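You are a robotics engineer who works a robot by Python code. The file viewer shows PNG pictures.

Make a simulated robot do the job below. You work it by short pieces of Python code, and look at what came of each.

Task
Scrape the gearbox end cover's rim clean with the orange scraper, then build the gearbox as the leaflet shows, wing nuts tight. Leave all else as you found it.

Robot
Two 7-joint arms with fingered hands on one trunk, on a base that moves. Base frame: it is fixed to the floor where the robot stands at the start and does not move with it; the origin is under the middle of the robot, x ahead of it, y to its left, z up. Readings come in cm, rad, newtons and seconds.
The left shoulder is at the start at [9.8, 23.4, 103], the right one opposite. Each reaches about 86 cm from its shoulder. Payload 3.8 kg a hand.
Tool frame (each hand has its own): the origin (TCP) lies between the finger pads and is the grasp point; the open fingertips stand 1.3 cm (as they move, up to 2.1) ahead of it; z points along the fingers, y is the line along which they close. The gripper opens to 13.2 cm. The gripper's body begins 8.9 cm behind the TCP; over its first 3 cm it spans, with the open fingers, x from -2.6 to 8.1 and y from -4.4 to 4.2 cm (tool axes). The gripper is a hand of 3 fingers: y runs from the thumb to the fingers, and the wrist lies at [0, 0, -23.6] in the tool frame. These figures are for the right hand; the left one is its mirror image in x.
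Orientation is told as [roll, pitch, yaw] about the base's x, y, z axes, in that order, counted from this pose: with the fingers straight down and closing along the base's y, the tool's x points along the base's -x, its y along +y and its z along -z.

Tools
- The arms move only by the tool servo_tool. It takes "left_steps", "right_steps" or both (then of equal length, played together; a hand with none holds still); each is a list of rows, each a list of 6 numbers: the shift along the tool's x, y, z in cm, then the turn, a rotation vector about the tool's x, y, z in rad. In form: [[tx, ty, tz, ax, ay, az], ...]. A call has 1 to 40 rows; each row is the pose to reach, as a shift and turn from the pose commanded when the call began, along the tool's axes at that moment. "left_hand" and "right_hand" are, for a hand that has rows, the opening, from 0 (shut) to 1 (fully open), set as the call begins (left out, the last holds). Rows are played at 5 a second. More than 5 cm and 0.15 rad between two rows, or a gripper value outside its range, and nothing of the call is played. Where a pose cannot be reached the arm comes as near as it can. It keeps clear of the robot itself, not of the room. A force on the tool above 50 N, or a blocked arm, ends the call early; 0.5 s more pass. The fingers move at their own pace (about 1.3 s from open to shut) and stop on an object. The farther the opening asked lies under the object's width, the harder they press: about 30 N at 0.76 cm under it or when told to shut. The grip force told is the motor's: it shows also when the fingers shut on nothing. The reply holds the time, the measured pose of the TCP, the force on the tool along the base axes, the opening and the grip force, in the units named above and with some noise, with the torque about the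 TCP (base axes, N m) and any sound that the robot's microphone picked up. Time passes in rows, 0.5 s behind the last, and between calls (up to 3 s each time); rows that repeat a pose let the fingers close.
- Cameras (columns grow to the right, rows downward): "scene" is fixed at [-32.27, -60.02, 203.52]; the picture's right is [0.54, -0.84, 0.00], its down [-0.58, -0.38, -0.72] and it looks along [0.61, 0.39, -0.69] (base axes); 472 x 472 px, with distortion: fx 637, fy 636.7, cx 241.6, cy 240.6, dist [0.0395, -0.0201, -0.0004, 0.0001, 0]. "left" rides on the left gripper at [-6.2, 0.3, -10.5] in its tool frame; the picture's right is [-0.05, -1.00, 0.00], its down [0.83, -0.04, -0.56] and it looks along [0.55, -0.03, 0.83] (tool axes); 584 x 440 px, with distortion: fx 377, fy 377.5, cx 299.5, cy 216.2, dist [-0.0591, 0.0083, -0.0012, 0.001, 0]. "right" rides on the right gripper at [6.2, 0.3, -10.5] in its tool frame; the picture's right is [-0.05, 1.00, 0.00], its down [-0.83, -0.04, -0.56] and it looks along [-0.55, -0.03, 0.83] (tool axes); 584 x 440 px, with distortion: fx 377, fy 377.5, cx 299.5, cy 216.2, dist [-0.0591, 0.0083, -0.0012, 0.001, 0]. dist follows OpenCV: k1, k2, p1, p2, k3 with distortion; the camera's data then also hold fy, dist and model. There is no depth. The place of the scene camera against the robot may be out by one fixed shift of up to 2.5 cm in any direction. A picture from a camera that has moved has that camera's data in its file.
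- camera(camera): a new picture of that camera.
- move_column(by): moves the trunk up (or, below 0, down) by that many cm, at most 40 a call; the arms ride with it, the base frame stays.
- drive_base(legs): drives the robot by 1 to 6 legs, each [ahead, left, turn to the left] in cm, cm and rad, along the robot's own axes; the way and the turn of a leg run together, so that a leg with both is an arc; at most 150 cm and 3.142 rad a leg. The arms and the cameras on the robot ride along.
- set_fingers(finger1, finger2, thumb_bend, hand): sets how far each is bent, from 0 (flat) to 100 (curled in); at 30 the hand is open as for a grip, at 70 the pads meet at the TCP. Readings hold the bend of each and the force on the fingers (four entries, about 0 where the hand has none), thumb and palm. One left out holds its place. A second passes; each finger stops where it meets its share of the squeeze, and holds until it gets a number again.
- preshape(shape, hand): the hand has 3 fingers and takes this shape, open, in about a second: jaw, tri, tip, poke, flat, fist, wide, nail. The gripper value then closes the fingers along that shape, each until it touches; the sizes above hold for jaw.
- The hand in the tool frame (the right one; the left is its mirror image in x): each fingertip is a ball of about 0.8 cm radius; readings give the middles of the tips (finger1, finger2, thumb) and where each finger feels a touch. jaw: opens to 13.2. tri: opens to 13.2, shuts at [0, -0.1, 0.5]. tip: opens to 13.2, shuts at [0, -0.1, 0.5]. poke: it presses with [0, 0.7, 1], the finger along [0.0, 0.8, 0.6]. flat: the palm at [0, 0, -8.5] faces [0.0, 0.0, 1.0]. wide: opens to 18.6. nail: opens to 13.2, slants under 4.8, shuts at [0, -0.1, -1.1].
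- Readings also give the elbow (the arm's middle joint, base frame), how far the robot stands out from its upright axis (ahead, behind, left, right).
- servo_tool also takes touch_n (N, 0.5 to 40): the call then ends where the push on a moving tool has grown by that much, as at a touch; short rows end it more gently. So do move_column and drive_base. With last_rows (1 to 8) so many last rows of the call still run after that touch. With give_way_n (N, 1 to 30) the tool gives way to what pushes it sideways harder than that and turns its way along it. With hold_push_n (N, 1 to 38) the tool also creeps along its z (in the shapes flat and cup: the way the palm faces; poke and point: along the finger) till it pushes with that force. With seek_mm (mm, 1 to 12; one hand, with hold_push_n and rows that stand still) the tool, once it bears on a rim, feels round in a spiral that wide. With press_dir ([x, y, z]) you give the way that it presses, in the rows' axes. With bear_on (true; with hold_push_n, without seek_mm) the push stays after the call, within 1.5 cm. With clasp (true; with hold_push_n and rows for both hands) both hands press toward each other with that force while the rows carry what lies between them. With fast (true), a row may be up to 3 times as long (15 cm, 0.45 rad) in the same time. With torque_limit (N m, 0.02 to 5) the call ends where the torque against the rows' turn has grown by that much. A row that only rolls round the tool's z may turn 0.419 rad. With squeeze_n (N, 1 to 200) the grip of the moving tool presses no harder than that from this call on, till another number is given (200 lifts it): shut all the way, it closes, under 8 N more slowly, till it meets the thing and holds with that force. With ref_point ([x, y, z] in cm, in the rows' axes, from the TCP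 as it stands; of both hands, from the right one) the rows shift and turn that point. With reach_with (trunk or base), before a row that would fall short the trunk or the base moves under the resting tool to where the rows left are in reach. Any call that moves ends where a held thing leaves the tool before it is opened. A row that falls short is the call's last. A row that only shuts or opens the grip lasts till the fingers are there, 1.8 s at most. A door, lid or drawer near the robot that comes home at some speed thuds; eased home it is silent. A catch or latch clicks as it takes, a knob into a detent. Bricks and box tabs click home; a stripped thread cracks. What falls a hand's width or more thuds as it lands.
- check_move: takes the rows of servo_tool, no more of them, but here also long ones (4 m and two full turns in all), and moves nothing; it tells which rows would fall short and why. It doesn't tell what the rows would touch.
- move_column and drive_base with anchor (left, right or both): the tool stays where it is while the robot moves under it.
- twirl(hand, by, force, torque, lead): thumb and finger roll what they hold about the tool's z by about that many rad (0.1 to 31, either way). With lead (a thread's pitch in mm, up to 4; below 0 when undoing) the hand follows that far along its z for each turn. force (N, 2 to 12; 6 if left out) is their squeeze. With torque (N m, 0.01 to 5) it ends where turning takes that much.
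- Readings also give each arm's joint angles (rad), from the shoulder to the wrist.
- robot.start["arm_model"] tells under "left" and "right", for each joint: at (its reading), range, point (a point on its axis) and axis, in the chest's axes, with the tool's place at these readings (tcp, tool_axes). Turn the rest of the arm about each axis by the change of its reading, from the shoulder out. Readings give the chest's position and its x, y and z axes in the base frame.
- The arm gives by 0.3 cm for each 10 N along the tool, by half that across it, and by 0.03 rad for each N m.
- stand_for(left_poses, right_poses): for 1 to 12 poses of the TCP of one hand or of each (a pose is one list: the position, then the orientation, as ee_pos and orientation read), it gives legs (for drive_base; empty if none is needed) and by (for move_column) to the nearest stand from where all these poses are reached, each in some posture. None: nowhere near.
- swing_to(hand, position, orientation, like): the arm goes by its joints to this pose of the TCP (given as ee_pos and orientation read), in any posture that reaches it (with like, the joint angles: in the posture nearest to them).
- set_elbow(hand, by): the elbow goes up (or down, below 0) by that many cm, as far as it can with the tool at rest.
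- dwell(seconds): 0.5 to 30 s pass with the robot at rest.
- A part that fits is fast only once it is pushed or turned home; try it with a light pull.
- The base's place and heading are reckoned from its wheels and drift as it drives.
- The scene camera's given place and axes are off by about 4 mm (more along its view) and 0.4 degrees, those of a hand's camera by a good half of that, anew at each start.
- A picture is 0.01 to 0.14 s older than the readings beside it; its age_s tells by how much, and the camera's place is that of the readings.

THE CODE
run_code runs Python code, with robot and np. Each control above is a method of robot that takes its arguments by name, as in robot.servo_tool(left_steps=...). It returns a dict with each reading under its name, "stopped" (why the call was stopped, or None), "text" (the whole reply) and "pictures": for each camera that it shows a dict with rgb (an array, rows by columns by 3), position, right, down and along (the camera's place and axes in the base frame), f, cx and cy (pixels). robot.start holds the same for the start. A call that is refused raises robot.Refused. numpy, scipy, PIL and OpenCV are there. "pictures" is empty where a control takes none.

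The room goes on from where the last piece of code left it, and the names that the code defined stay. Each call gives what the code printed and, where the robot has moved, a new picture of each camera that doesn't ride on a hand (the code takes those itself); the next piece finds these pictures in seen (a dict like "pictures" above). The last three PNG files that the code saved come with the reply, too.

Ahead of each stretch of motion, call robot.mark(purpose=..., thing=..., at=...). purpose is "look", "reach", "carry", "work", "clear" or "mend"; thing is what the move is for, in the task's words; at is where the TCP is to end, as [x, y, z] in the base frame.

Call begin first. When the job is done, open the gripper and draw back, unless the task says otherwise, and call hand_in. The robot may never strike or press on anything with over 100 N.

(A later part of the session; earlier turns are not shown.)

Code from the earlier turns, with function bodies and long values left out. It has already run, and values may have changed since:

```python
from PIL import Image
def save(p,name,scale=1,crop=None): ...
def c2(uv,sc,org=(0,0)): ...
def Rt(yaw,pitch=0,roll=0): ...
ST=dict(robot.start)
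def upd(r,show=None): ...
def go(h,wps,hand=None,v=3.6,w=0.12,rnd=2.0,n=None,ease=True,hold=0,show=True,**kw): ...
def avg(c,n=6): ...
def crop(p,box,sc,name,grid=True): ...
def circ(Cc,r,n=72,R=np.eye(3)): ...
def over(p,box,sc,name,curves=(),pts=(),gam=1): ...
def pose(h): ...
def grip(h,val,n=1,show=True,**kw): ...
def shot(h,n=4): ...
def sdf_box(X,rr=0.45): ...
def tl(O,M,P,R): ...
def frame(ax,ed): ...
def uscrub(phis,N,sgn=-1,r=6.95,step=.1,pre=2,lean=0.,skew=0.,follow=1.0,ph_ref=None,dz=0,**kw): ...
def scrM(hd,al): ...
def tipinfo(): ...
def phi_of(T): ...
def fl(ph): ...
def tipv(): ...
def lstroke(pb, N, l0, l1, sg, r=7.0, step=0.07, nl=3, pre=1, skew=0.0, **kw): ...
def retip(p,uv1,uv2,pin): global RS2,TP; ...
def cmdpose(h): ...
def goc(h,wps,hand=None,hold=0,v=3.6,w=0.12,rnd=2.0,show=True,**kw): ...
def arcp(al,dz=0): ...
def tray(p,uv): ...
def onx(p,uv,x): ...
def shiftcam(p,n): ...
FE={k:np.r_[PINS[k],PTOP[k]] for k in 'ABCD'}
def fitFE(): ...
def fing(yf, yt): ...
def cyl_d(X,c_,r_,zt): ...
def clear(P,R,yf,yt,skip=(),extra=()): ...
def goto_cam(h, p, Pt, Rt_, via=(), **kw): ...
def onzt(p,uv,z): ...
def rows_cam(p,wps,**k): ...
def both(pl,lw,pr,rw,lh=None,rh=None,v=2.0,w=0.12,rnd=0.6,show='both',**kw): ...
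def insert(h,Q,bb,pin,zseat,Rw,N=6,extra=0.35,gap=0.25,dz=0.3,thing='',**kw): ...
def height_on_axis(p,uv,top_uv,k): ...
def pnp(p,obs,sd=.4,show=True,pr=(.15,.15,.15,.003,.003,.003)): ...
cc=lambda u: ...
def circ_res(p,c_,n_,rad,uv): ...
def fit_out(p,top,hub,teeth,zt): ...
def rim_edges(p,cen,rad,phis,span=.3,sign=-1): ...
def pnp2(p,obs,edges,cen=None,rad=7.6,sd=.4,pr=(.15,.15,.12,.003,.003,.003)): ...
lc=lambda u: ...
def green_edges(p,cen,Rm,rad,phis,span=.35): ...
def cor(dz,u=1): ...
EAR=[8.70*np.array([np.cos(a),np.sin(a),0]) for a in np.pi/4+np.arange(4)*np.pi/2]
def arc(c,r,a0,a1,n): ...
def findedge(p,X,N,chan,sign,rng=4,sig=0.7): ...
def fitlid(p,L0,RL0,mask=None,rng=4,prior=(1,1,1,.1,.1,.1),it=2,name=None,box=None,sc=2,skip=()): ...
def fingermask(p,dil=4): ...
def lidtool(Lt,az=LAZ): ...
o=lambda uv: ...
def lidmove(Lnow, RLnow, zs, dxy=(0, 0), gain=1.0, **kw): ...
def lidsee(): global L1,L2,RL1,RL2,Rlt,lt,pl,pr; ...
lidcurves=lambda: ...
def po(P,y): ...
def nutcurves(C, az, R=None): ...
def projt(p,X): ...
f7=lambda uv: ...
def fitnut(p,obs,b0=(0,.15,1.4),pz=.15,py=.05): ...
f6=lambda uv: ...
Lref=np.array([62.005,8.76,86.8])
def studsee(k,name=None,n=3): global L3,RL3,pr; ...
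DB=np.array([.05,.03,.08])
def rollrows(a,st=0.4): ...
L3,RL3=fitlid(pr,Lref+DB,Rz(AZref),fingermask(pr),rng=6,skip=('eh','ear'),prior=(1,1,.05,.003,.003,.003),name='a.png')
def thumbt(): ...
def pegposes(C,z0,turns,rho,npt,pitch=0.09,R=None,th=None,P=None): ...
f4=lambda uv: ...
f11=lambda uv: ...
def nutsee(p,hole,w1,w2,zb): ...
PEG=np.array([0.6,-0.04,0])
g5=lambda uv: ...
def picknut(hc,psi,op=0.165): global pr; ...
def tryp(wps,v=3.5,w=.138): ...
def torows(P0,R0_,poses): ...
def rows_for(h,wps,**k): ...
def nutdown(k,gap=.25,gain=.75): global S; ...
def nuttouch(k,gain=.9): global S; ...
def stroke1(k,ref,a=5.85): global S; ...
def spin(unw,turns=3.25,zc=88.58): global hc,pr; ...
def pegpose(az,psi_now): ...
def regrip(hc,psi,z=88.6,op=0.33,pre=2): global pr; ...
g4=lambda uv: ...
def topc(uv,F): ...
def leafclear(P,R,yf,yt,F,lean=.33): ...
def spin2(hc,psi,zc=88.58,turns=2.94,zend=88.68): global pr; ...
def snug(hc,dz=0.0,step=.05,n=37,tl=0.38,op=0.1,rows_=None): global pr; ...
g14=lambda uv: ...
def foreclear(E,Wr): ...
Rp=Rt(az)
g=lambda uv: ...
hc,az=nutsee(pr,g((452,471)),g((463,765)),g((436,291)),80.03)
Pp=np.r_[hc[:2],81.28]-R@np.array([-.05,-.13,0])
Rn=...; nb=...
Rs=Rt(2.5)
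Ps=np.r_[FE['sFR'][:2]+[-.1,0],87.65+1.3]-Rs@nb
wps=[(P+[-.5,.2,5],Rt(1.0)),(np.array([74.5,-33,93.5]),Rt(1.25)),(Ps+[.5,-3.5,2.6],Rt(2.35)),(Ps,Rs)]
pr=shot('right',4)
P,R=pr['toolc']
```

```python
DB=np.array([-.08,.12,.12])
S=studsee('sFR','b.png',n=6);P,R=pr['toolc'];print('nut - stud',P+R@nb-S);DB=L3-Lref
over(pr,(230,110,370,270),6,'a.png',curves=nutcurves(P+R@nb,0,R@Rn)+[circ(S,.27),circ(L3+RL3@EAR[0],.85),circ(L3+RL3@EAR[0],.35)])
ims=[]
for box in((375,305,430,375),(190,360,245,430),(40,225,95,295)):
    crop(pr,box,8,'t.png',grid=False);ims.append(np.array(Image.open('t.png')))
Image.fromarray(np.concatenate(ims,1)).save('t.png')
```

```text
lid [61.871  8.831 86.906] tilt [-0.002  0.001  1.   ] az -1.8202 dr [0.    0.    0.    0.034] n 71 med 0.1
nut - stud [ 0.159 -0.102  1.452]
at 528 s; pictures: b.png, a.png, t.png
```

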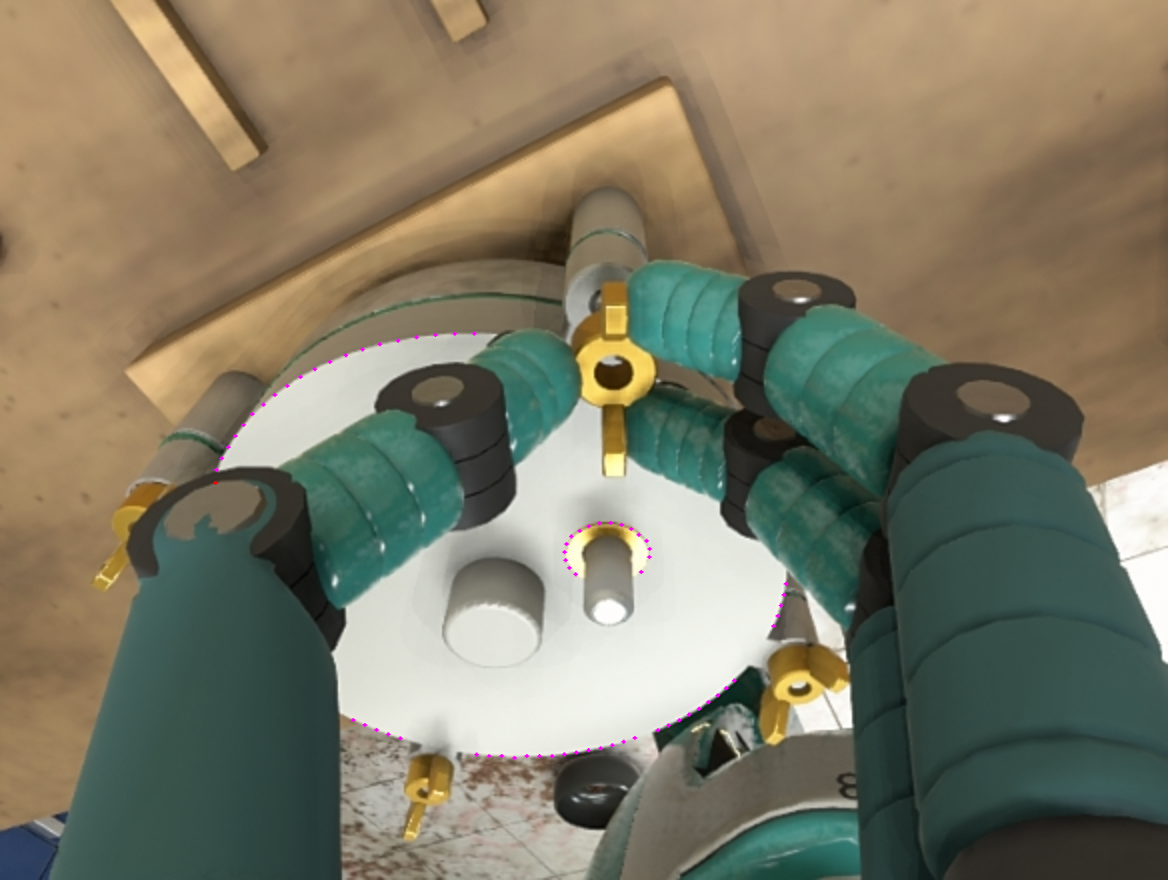

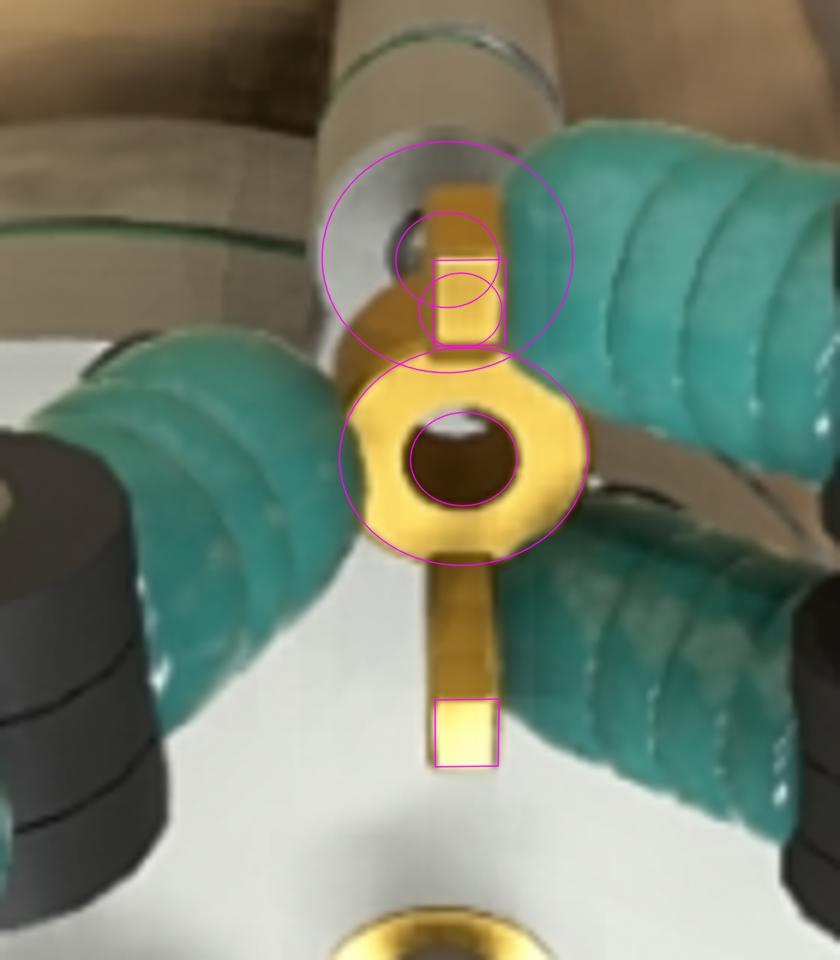

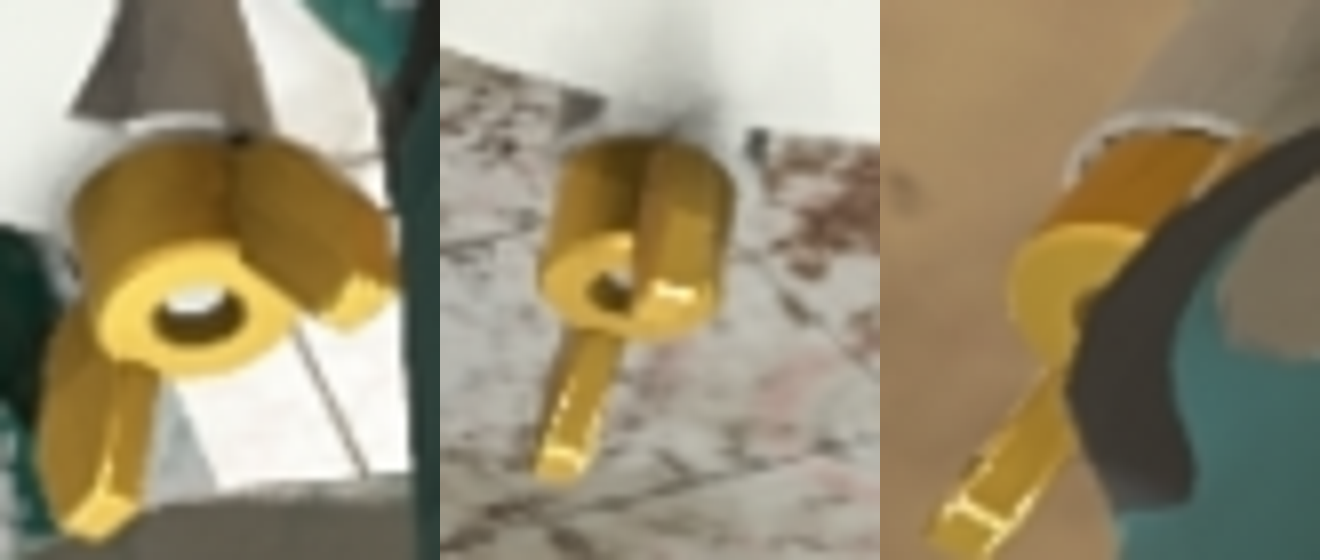

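```python
FE['sFR']=FE['sFR']+np.array([.045,0,0]);S=S+np.array([.045,0,0]);DA=-.004
nutdown('sFR',gap=.27,gain=.8)
P,R=pr['toolc'];over(pr,(230,110,370,270),6,'a.png',curves=nutcurves(P+R@nb,0,R@Rn)+[circ(S,.27),circ(L3+RL3@EAR[0],.85)])
```

```text
t 529.4 stopped: None
  right P [66.56, 1.36, 89.28] o [-0.003, -0.004, 2.495] F [-0.4, 0.0, 0.4] T [-0.02, -0.01, 0.01] open 0.78 grip 5.5 ff [2.4, 2.4, 0.0, 0.1, 4.6, 0.1] 
    tips [[1.23, 1.08, 0.45], [-1.19, 1.06, 0.48], [-0.1, -1.18, 0.42]] q [2.498, 0.951, -1.674, 1.983, 1.969, -1.316, -2.838] el [54.14, -25.32, 119.32]
  | right joints allow a turn about the tool's z of: [6.109, -0.175]
lid [61.847  8.818 86.883] tilt [-0.002  0.002  1.   ] az -1.8208 dr [0.    0.    0.    0.023] n 72 med 0.11
nut - stud [ 0.108 -0.049  0.209]
at 529 s; pictures: scene, a.png
```

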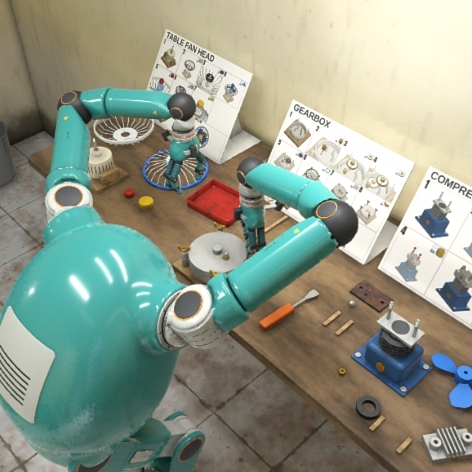

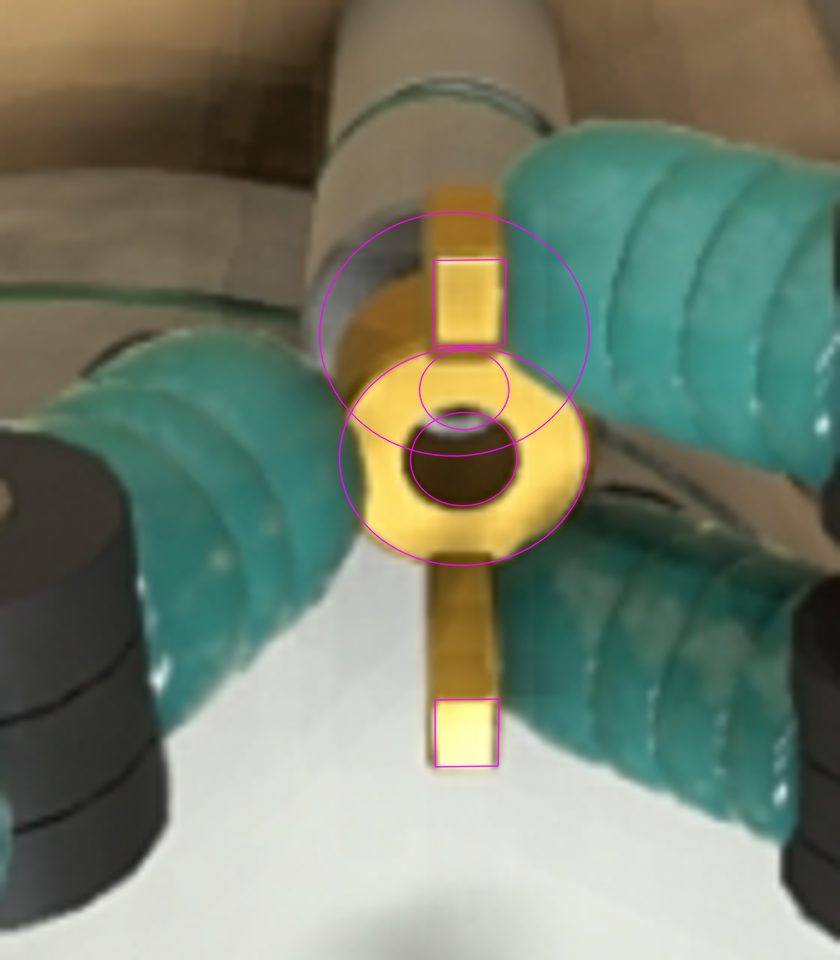

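```python
S=S+pr['toolc'][1]@np.array([0,-.035,0])
nuttouch('sFR',gain=.75)
```

```text
t 531.3 stopped: stopped in row 7 (right hand): the force on the tool changed by as much as was asked; the commanded pose now lies on the row's line, as far along as the tool got
  right P [66.45, 1.53, 88.83] o [-0.003, -0.004, 2.497] F [0.0, -0.6, 1.4] T [-0.01, 0.0, 0.0] open 0.63 grip 7.6 ff [4.6, 3.3, 0.0, 0.0, 6.5, 0.0] 
    tips [[1.23, 1.08, 0.45], [-1.19, 1.06, 0.48], [-0.1, -1.18, 0.42]] q [2.508, 0.944, -1.698, 1.988, 1.969, -1.293, -2.836] el [54.14, -24.91, 119.24]
  | right joints allow a turn about the tool's z of: [6.109, -0.175]
  | stopped in row 7 (right hand): the force on the tool changed by as much as was asked; the commanded pose now lies on the row's line, as far along as the tool got
lid [61.843  8.823 86.978] tilt [-0.003  0.001  1.   ] az -1.8195 dr [0.    0.    0.    0.024] n 67 med 0.12
nut - stud [ 0.023  0.06  -0.231]
at 531 s; pictures: scene, a.png
```

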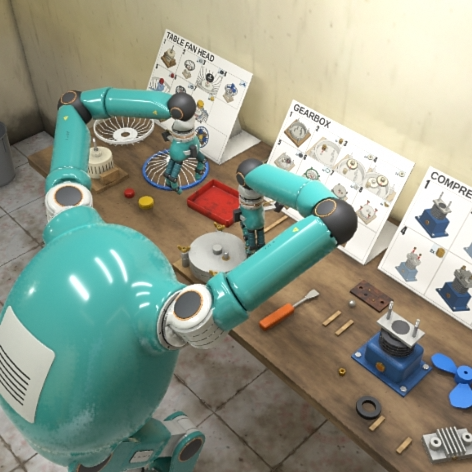

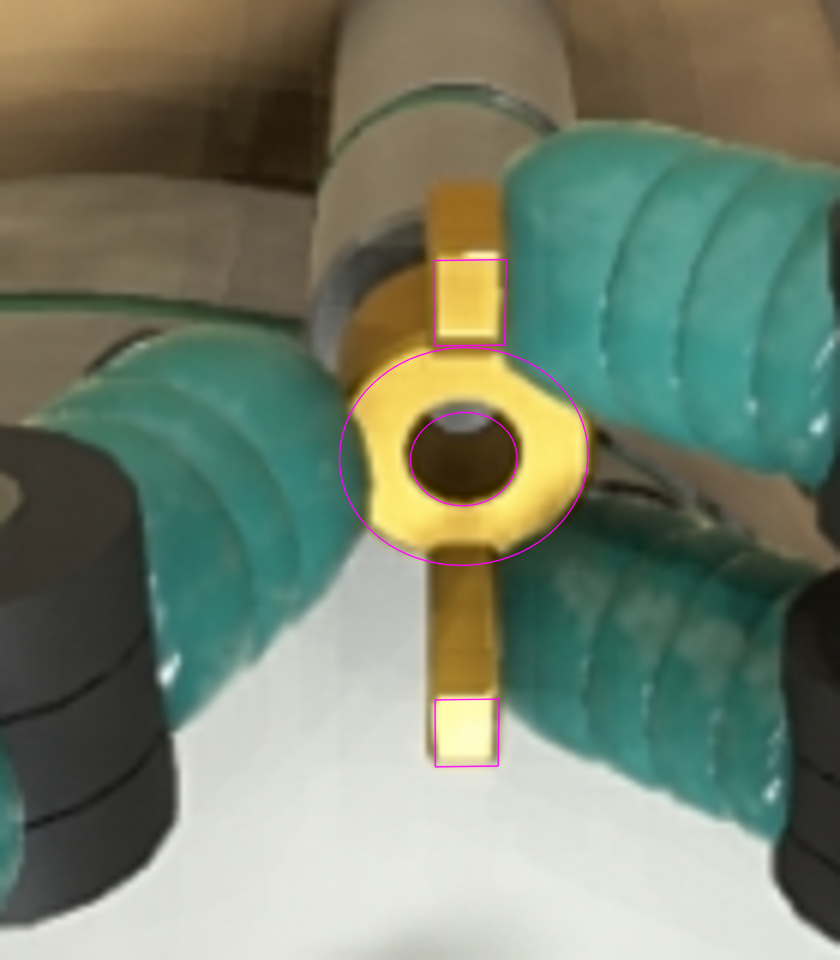

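```python
az_start=2.453
stroke1('sFR',[-0.06,0.19,0],a=5.75)
```

```text
t 535.4 stopped: None
  right P [66.54, 1.61, 88.81] o [0.006, 0.0, 3.028] F [2.1, -3.6, 1.2] T [0.01, -0.01, 0.05] open 0.73 grip 8.2 ff [2.5, 6.7, 0.0, 0.0, 6.0, 0.0] 
    tips [[1.23, 1.02, 0.44], [-1.2, 1.11, 0.57], [-0.03, -1.1, 0.24]] q [2.972, 0.735, -2.304, 1.972, 2.393, -0.881, 2.599] el [49.99, -16.37, 129.97]
  | right joints allow a turn about the tool's z of: [0.349, -5.934]
t 536.5 stopped: None
  right P [66.39, 1.57, 88.79] o [0.006, 0.0, 3.028] F [2.7, -2.6, -4.3] T [-0.04, -0.04, 0.02] open 0.79 grip 7.7 ff [1.8, 6.0, 0.1, 0.0, 5.0, 0.0] 
    tips [[1.23, 1.02, 0.44], [-1.2, 1.11, 0.57], [-0.03, -1.1, 0.24]] q [2.908, 0.787, -2.211, 1.974, 2.299, -0.946, 2.677] el [50.78, -17.87, 128.28]
  | right joints allow a turn about the tool's z of: [0.349, -5.934]
lid [61.811  8.835 86.955] tilt [-0.002 -0.002  1.   ] az -1.8194 dr [0.001 0.    0.    0.014] n 74 med 0.09
nut - stud [ 0.192  0.062 -0.274] TCP over lid 1.9351388054769671 1.891038228602838
at 537 s; pictures: scene, b.png, a.png
```

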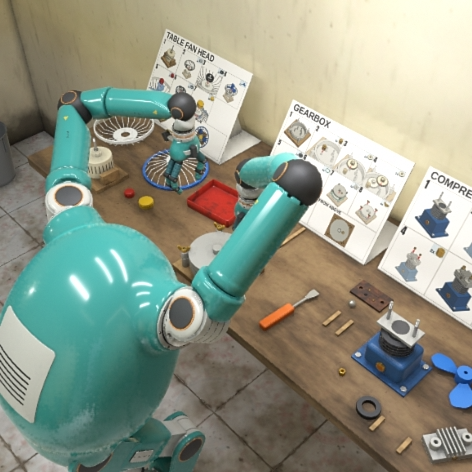

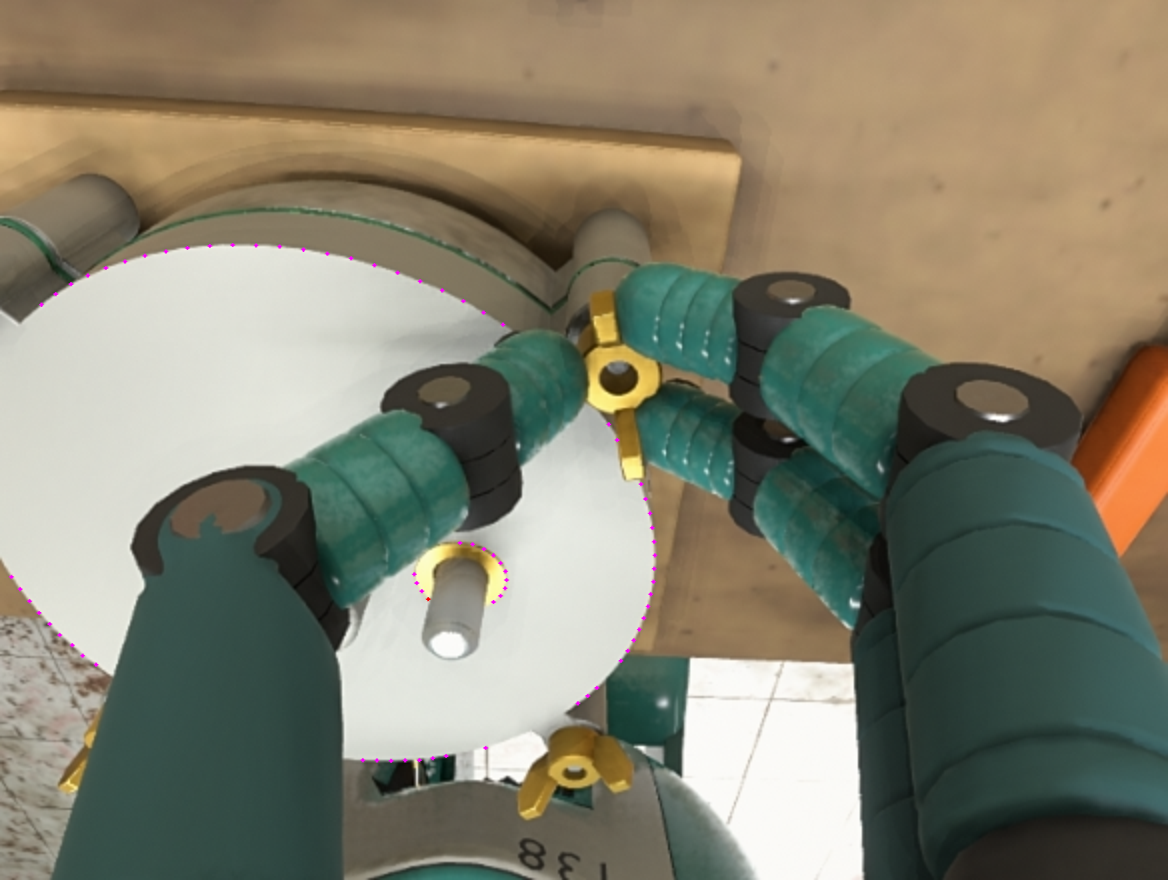

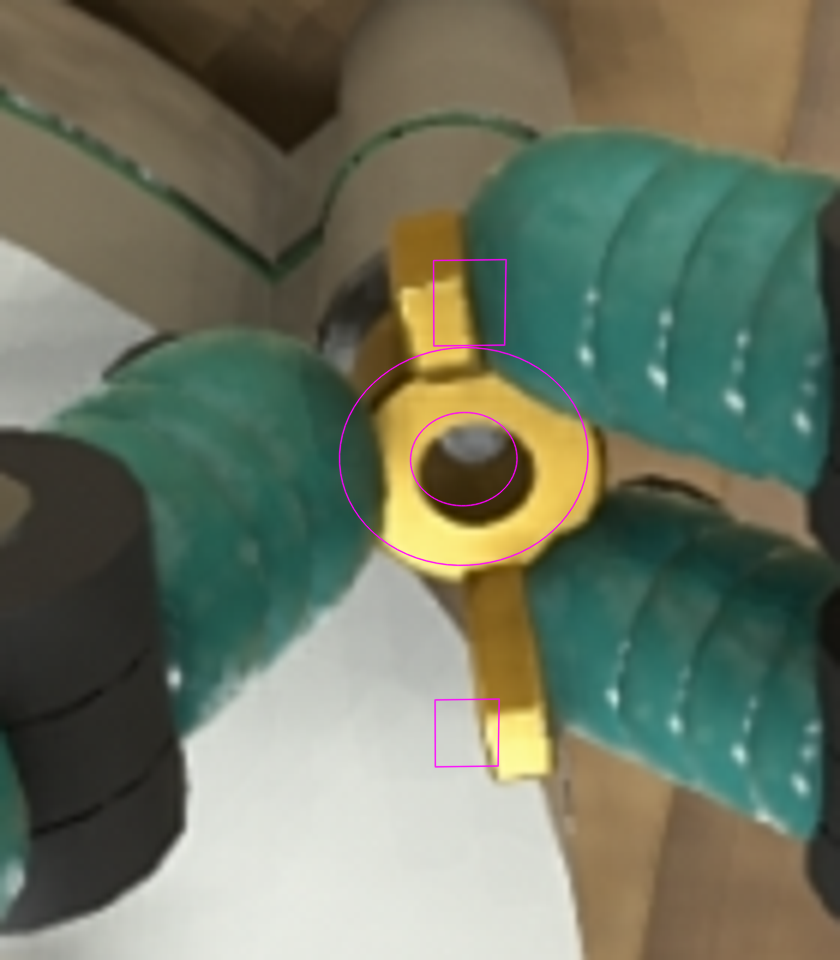

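```python
hc,az=nutsee(pr,f6((476,474)),f6((519,744)),f6((438,326)),87.37)
spin2(hc,-2.93,zc=88.58)
```

```text
nut [66.289  1.318 88.22 ] az -3.127 span 2.67
t 539.6 stopped: None
  right P [66.37, 1.72, 88.97] o [-0.001, -0.003, -2.921] F [-0.1, 1.0, 0.4] T [0.01, -0.02, 0.0] open 4.19 grip 0.0 ff [0.0, 0.0, 0.1, 0.0, 0.1, 0.0] 
    tips [[1.23, 2.82, 0.5], [-1.26, 2.87, 0.49], [-0.04, -3.06, 0.46]] q [2.74, 0.881, -1.984, 1.979, 2.133, -1.103, 2.473] el [52.41, -21.9, 124.7]
  | right joints allow a turn about the tool's z of: [0.698, -5.585]
t 547.4 stopped: None
  right P [65.67, 1.09, 88.57] o [0.001, -0.002, -2.926] F [0.4, 0.1, -0.9] T [-0.01, 0.0, -0.01] open 4.28 grip 0.0 ff [0.1, 0.0, 0.0, 0.0, 0.0, 0.0] 
    tips [[1.23, 2.82, 0.5], [-1.26, 2.87, 0.49], [-0.04, -3.06, 0.46]] q [2.688, 0.927, -1.925, 2.021, 2.073, -1.138, 2.522] el [52.51, -23.72, 123.48]
  | right joints allow a turn about the tool's z of: [0.698, -5.585]
[65.718  0.952 88.726] [65.712  1.147 88.682]
at 547 s; pictures: scene, a.png
```

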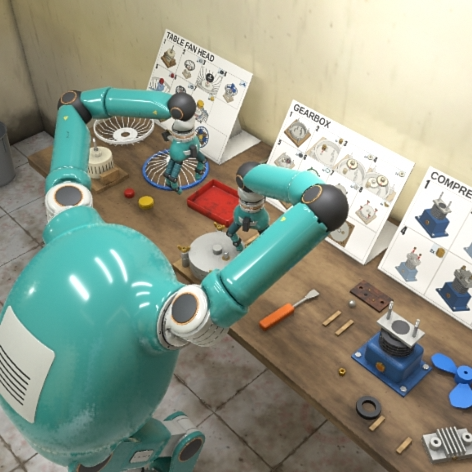

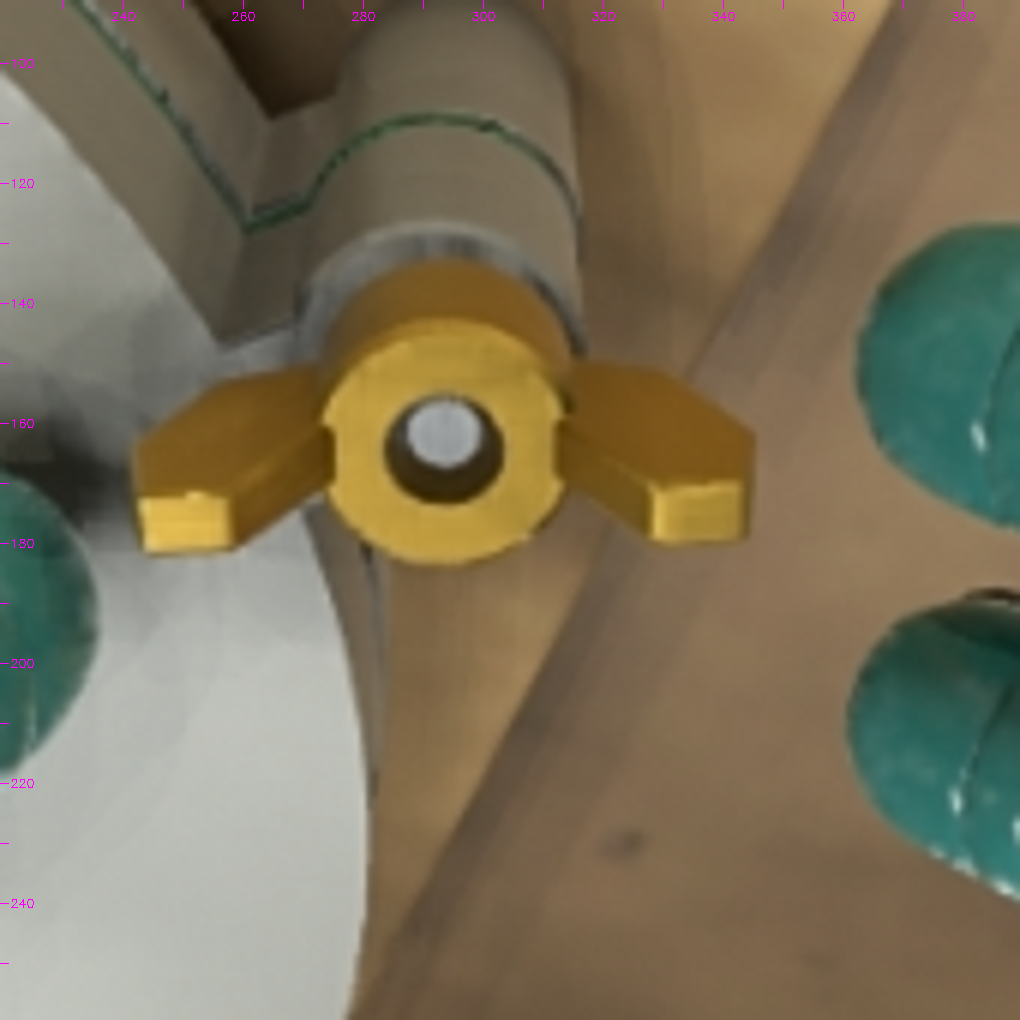

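```python
g=lambda uv:c2(uv,6,(220,90))
hc,az=nutsee(pr,g((445,450)),g((697,513)),g((186,524)),87.02)
psi=pegpose(az,0.6);print(psi)
regrip(hc,psi,z=88.68,op=0.28,pre=1)
```

```text
nut [66.263  1.276 87.87 ] az -1.382 span 2.704
0.5892861483143101
t 550.2 stopped: None
  right P [66.78, 1.76, 88.65] o [-0.004, -0.001, 0.59] F [0.1, -0.9, 0.1] T [-0.07, -0.04, 0.02] open 3.59 grip 0.1 ff [0.0, 0.1, 0.0, 0.1, 0.0, 0.1] 
    tips [[1.13, 2.57, 0.56], [-1.18, 2.68, 0.51], [0.02, -2.76, 0.45]] q [2.332, 0.93, -1.491, 1.974, 1.866, -1.44, -0.873] el [55.84, -25.77, 115.4]
  | right joints allow a turn about the tool's z of: [4.189, -2.094]
[66.716  1.692 88.643] [66.739  1.643 88.68 ]
at 550 s; pictures: scene, a.png
```

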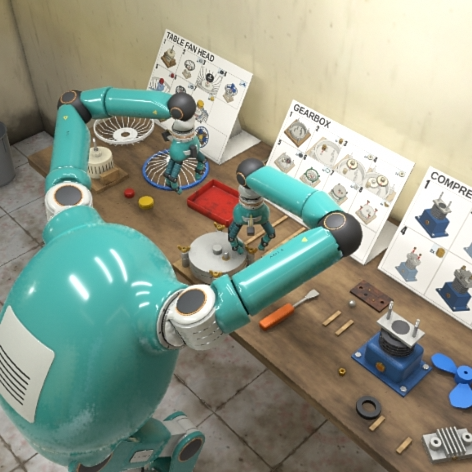

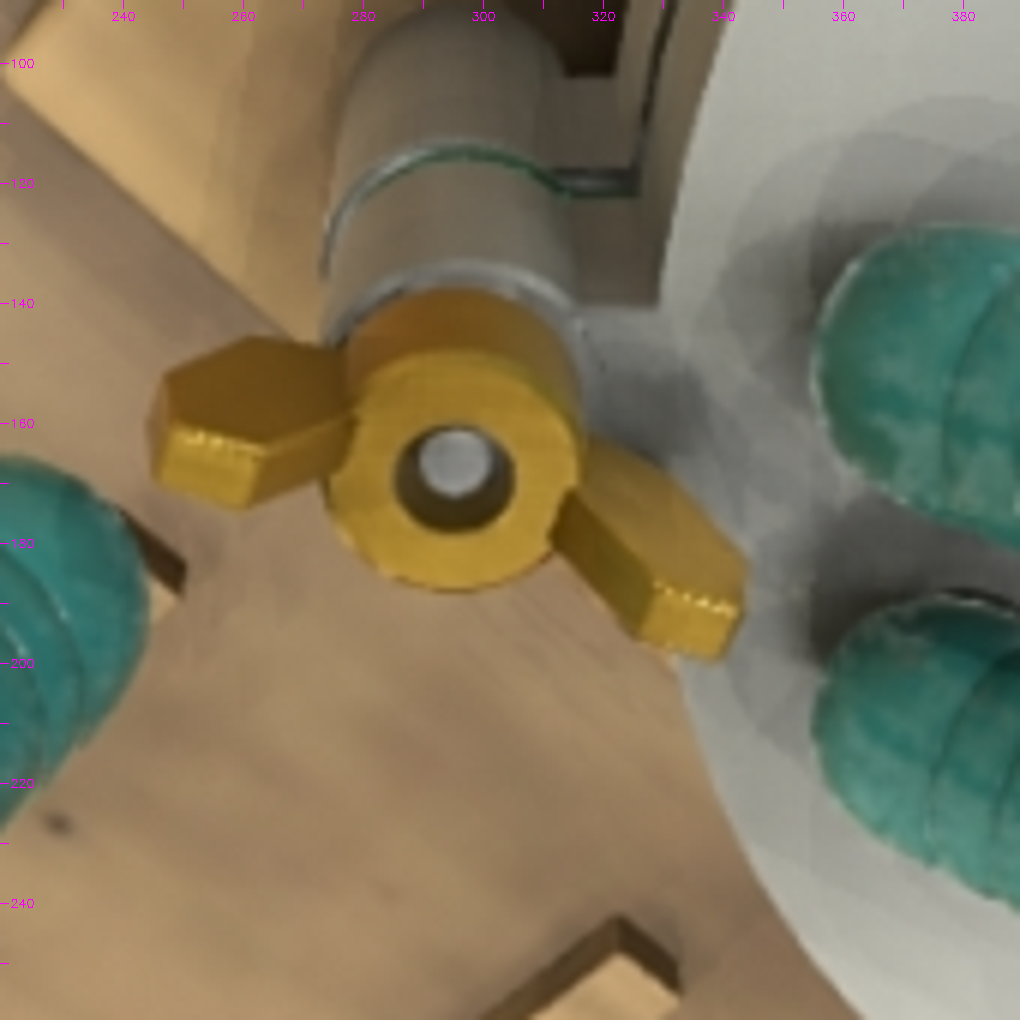

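```python
hc,az=nutsee(pr,g((455,479)),g((688,624)),g((208,467)),87.0)
an=np.cumsum([.05]*6+[.09]+[.143]*16+[.09]+[.055]*14).tolist();print(len(an),an[-1])
snug(hc,dz=0.0,rows_=an,tl=0.38,op=0.1)
```

```text
nut [66.427  1.313 87.85 ] az 1.756 span 2.704
38 3.538000000000001
[-0.118 -0.089 -0.   ]
t 558.5 stopped: stopped in row 37 (right hand): the torque grew by the amount asked; the commanded pose is now the measured one
  right P [65.79, 1.1, 88.66] o [-0.003, 0.004, -2.716] F [-0.5, 0.2, 0.5] T [-0.01, 0.0, 0.1] open 1.33 grip 0.7 ff [0.0, 0.0, 0.0, 0.0, 0.0, 0.1] 
    tips [[1.17, 1.39, 0.43], [-1.14, 1.42, 0.5], [-0.05, -1.5, 0.36]] q [2.648, 0.937, -1.878, 2.019, 2.046, -1.168, 2.33] el [52.78, -23.88, 122.55]
  | right joints allow a turn about the tool's z of: [0.873, -5.411]
  | stopped in row 37 (right hand): the torque grew by the amount asked; the commanded pose is now the measured one
[65.806  1.025 88.708]
[]
at 558 s; pictures: scene, a.png
```

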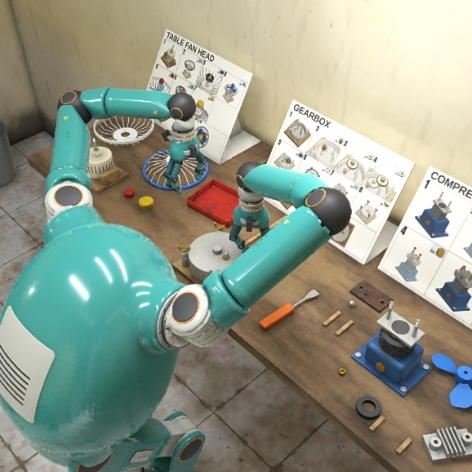

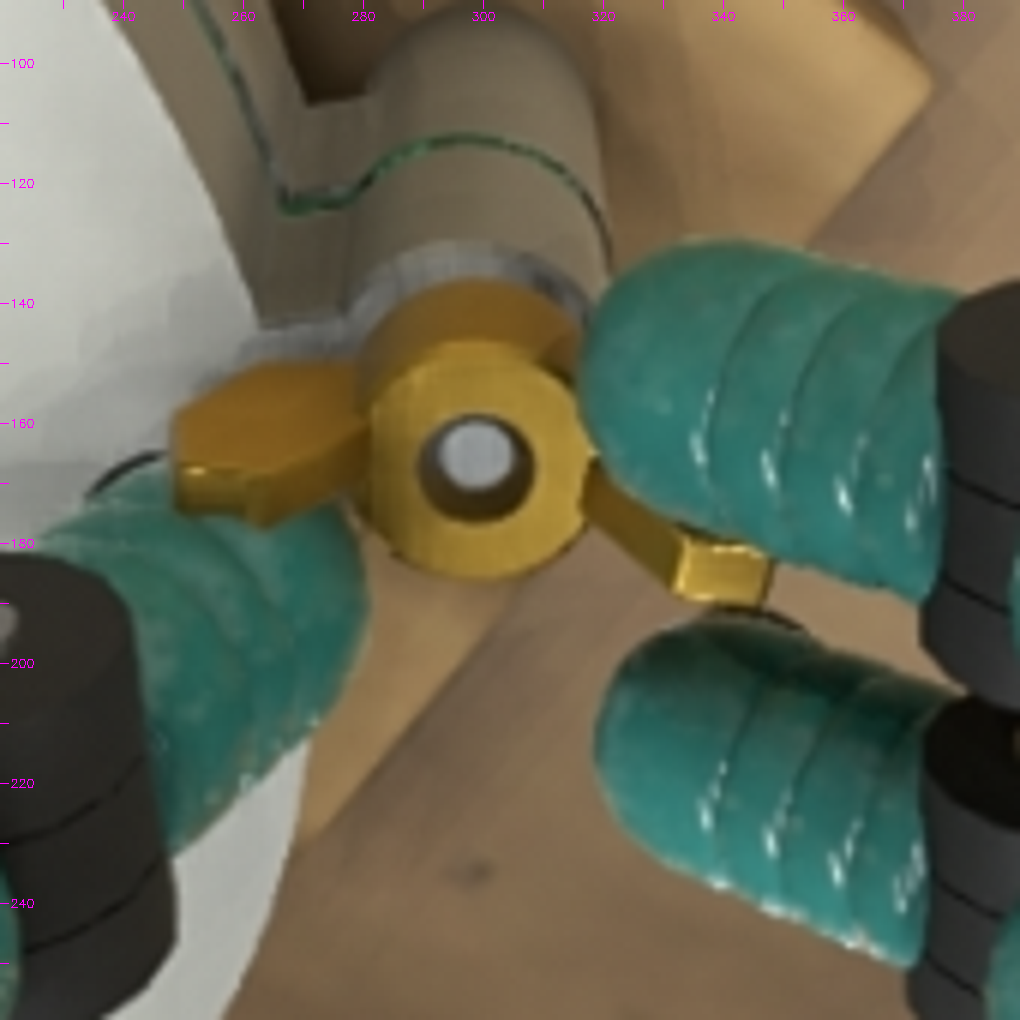

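```python
hc,az=nutsee(pr,g((476,468)),g((724,572)),g((222,496)),86.98)
rows=[[0,0,0.02,0,0,.03*i] for i in range(1,14)]
r=upd(robot.servo_tool(right_steps=rows,ref_point=PEG.tolist(),torque_limit=0.38),'right')
pr=shot('right',3);crop(pr,(220,90,390,260),6,'a.png');print(pr['toolc'][0])
print(robot.start['right_ee_pos'],robot.start['left_ee_pos'],robot.start['right_orientation'])
```

```text
nut [66.223  1.252 87.83 ] az -1.364 span 2.71
t 559.5 stopped: stopped in row 2 (right hand): the torque grew by the amount asked; the commanded pose is now the measured one
  right P [65.78, 1.12, 88.62] o [-0.005, 0.004, -2.745] F [-0.7, 0.2, -0.2] T [-0.01, -0.03, 0.06] open 1.33 grip 1.5 ff [0.1, 0.1, 0.0, 0.0, 0.0, 0.0] 
    tips [[1.17, 1.39, 0.43], [-1.14, 1.42, 0.5], [-0.05, -1.5, 0.36]] q [2.649, 0.937, -1.88, 2.019, 2.044, -1.164, 2.36] el [52.78, -23.88, 122.55]
  | right joints allow a turn about the tool's z of: [0.873, -5.411]
  | stopped in row 2 (right hand): the torque grew by the amount asked; the commanded pose is now the measured one
[65.79   1.063 88.661]
[32.02, -18.87, 105.4] [57.09, 20.6, 97.07] [0.0, -0.001, 0.001]
at 560 s; pictures: scene, a.png
```

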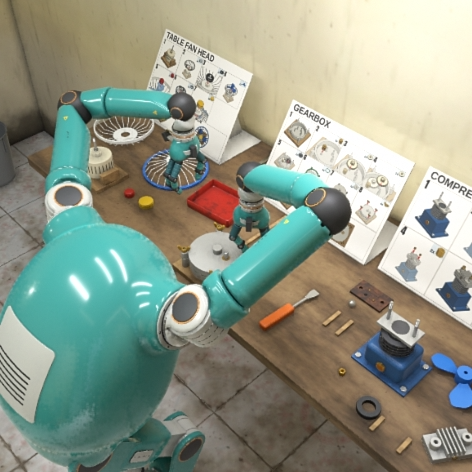

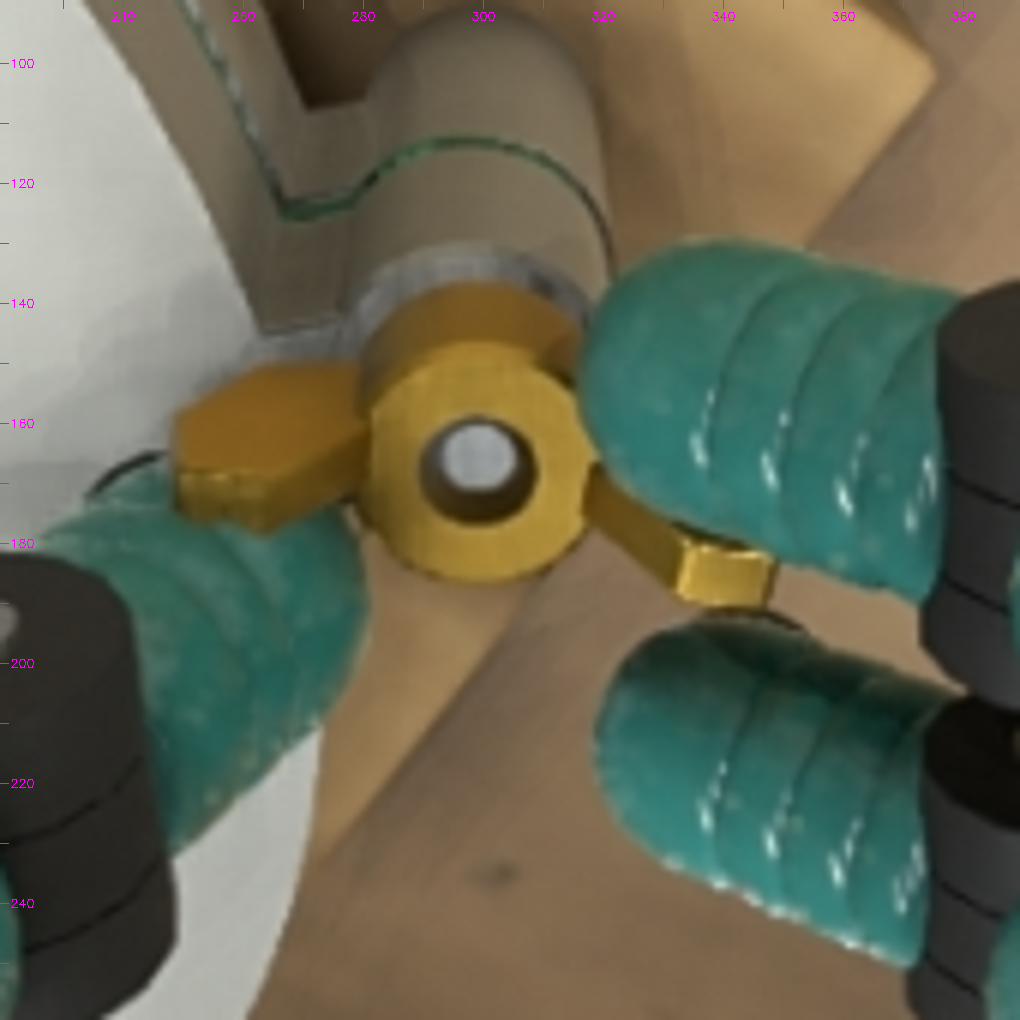

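```python
P,R=pose('right');Pe=np.array([70,-7,104.0]);Re=Rt(-2.75)
wps=[(P+[0,0,5],R),(Pe,Re)]
tryp(wps)
robot.mark(purpose='clear',thing='wing nut',at=Pe.tolist())
go('right',wps,hand=0.6,v=3.2,rnd=1.5,hold=1)
pr=shot('right',4);save(pr,'r.png',2)
pl=shot('left',4);save(pl,'l.png',2)
ps=avg('scene',8);s0=robot.start['pictures']['scene']['rgb']
Image.fromarray(np.concatenate([s0,ps['rgb']],1)).resize((1888,944),Image.LANCZOS).save('s.png')
```

```text
8 every row is in reach
t 561.7 stopped: None
  right P [69.79, -6.88, 104.12] o [-0.003, 0.004, -2.751] F [-1.0, 0.5, -0.1] T [0.0, 0.0, 0.0] open 7.77 grip 0.0 ff [0.0, 0.0, 0.0, 0.1, 0.0, 0.1] 
    tips [[1.2, 4.66, 0.54], [-1.2, 4.65, 0.56], [0.05, -4.82, 0.35]] q [2.69, 1.112, -1.651, 1.676, 2.169, -1.648, 2.046] el [48.7, -27.81, 123.8]
  | right joints allow a turn about the tool's z of: [1.047, -5.236]
at 562 s; pictures: scene, r.png, l.png, s.png
```

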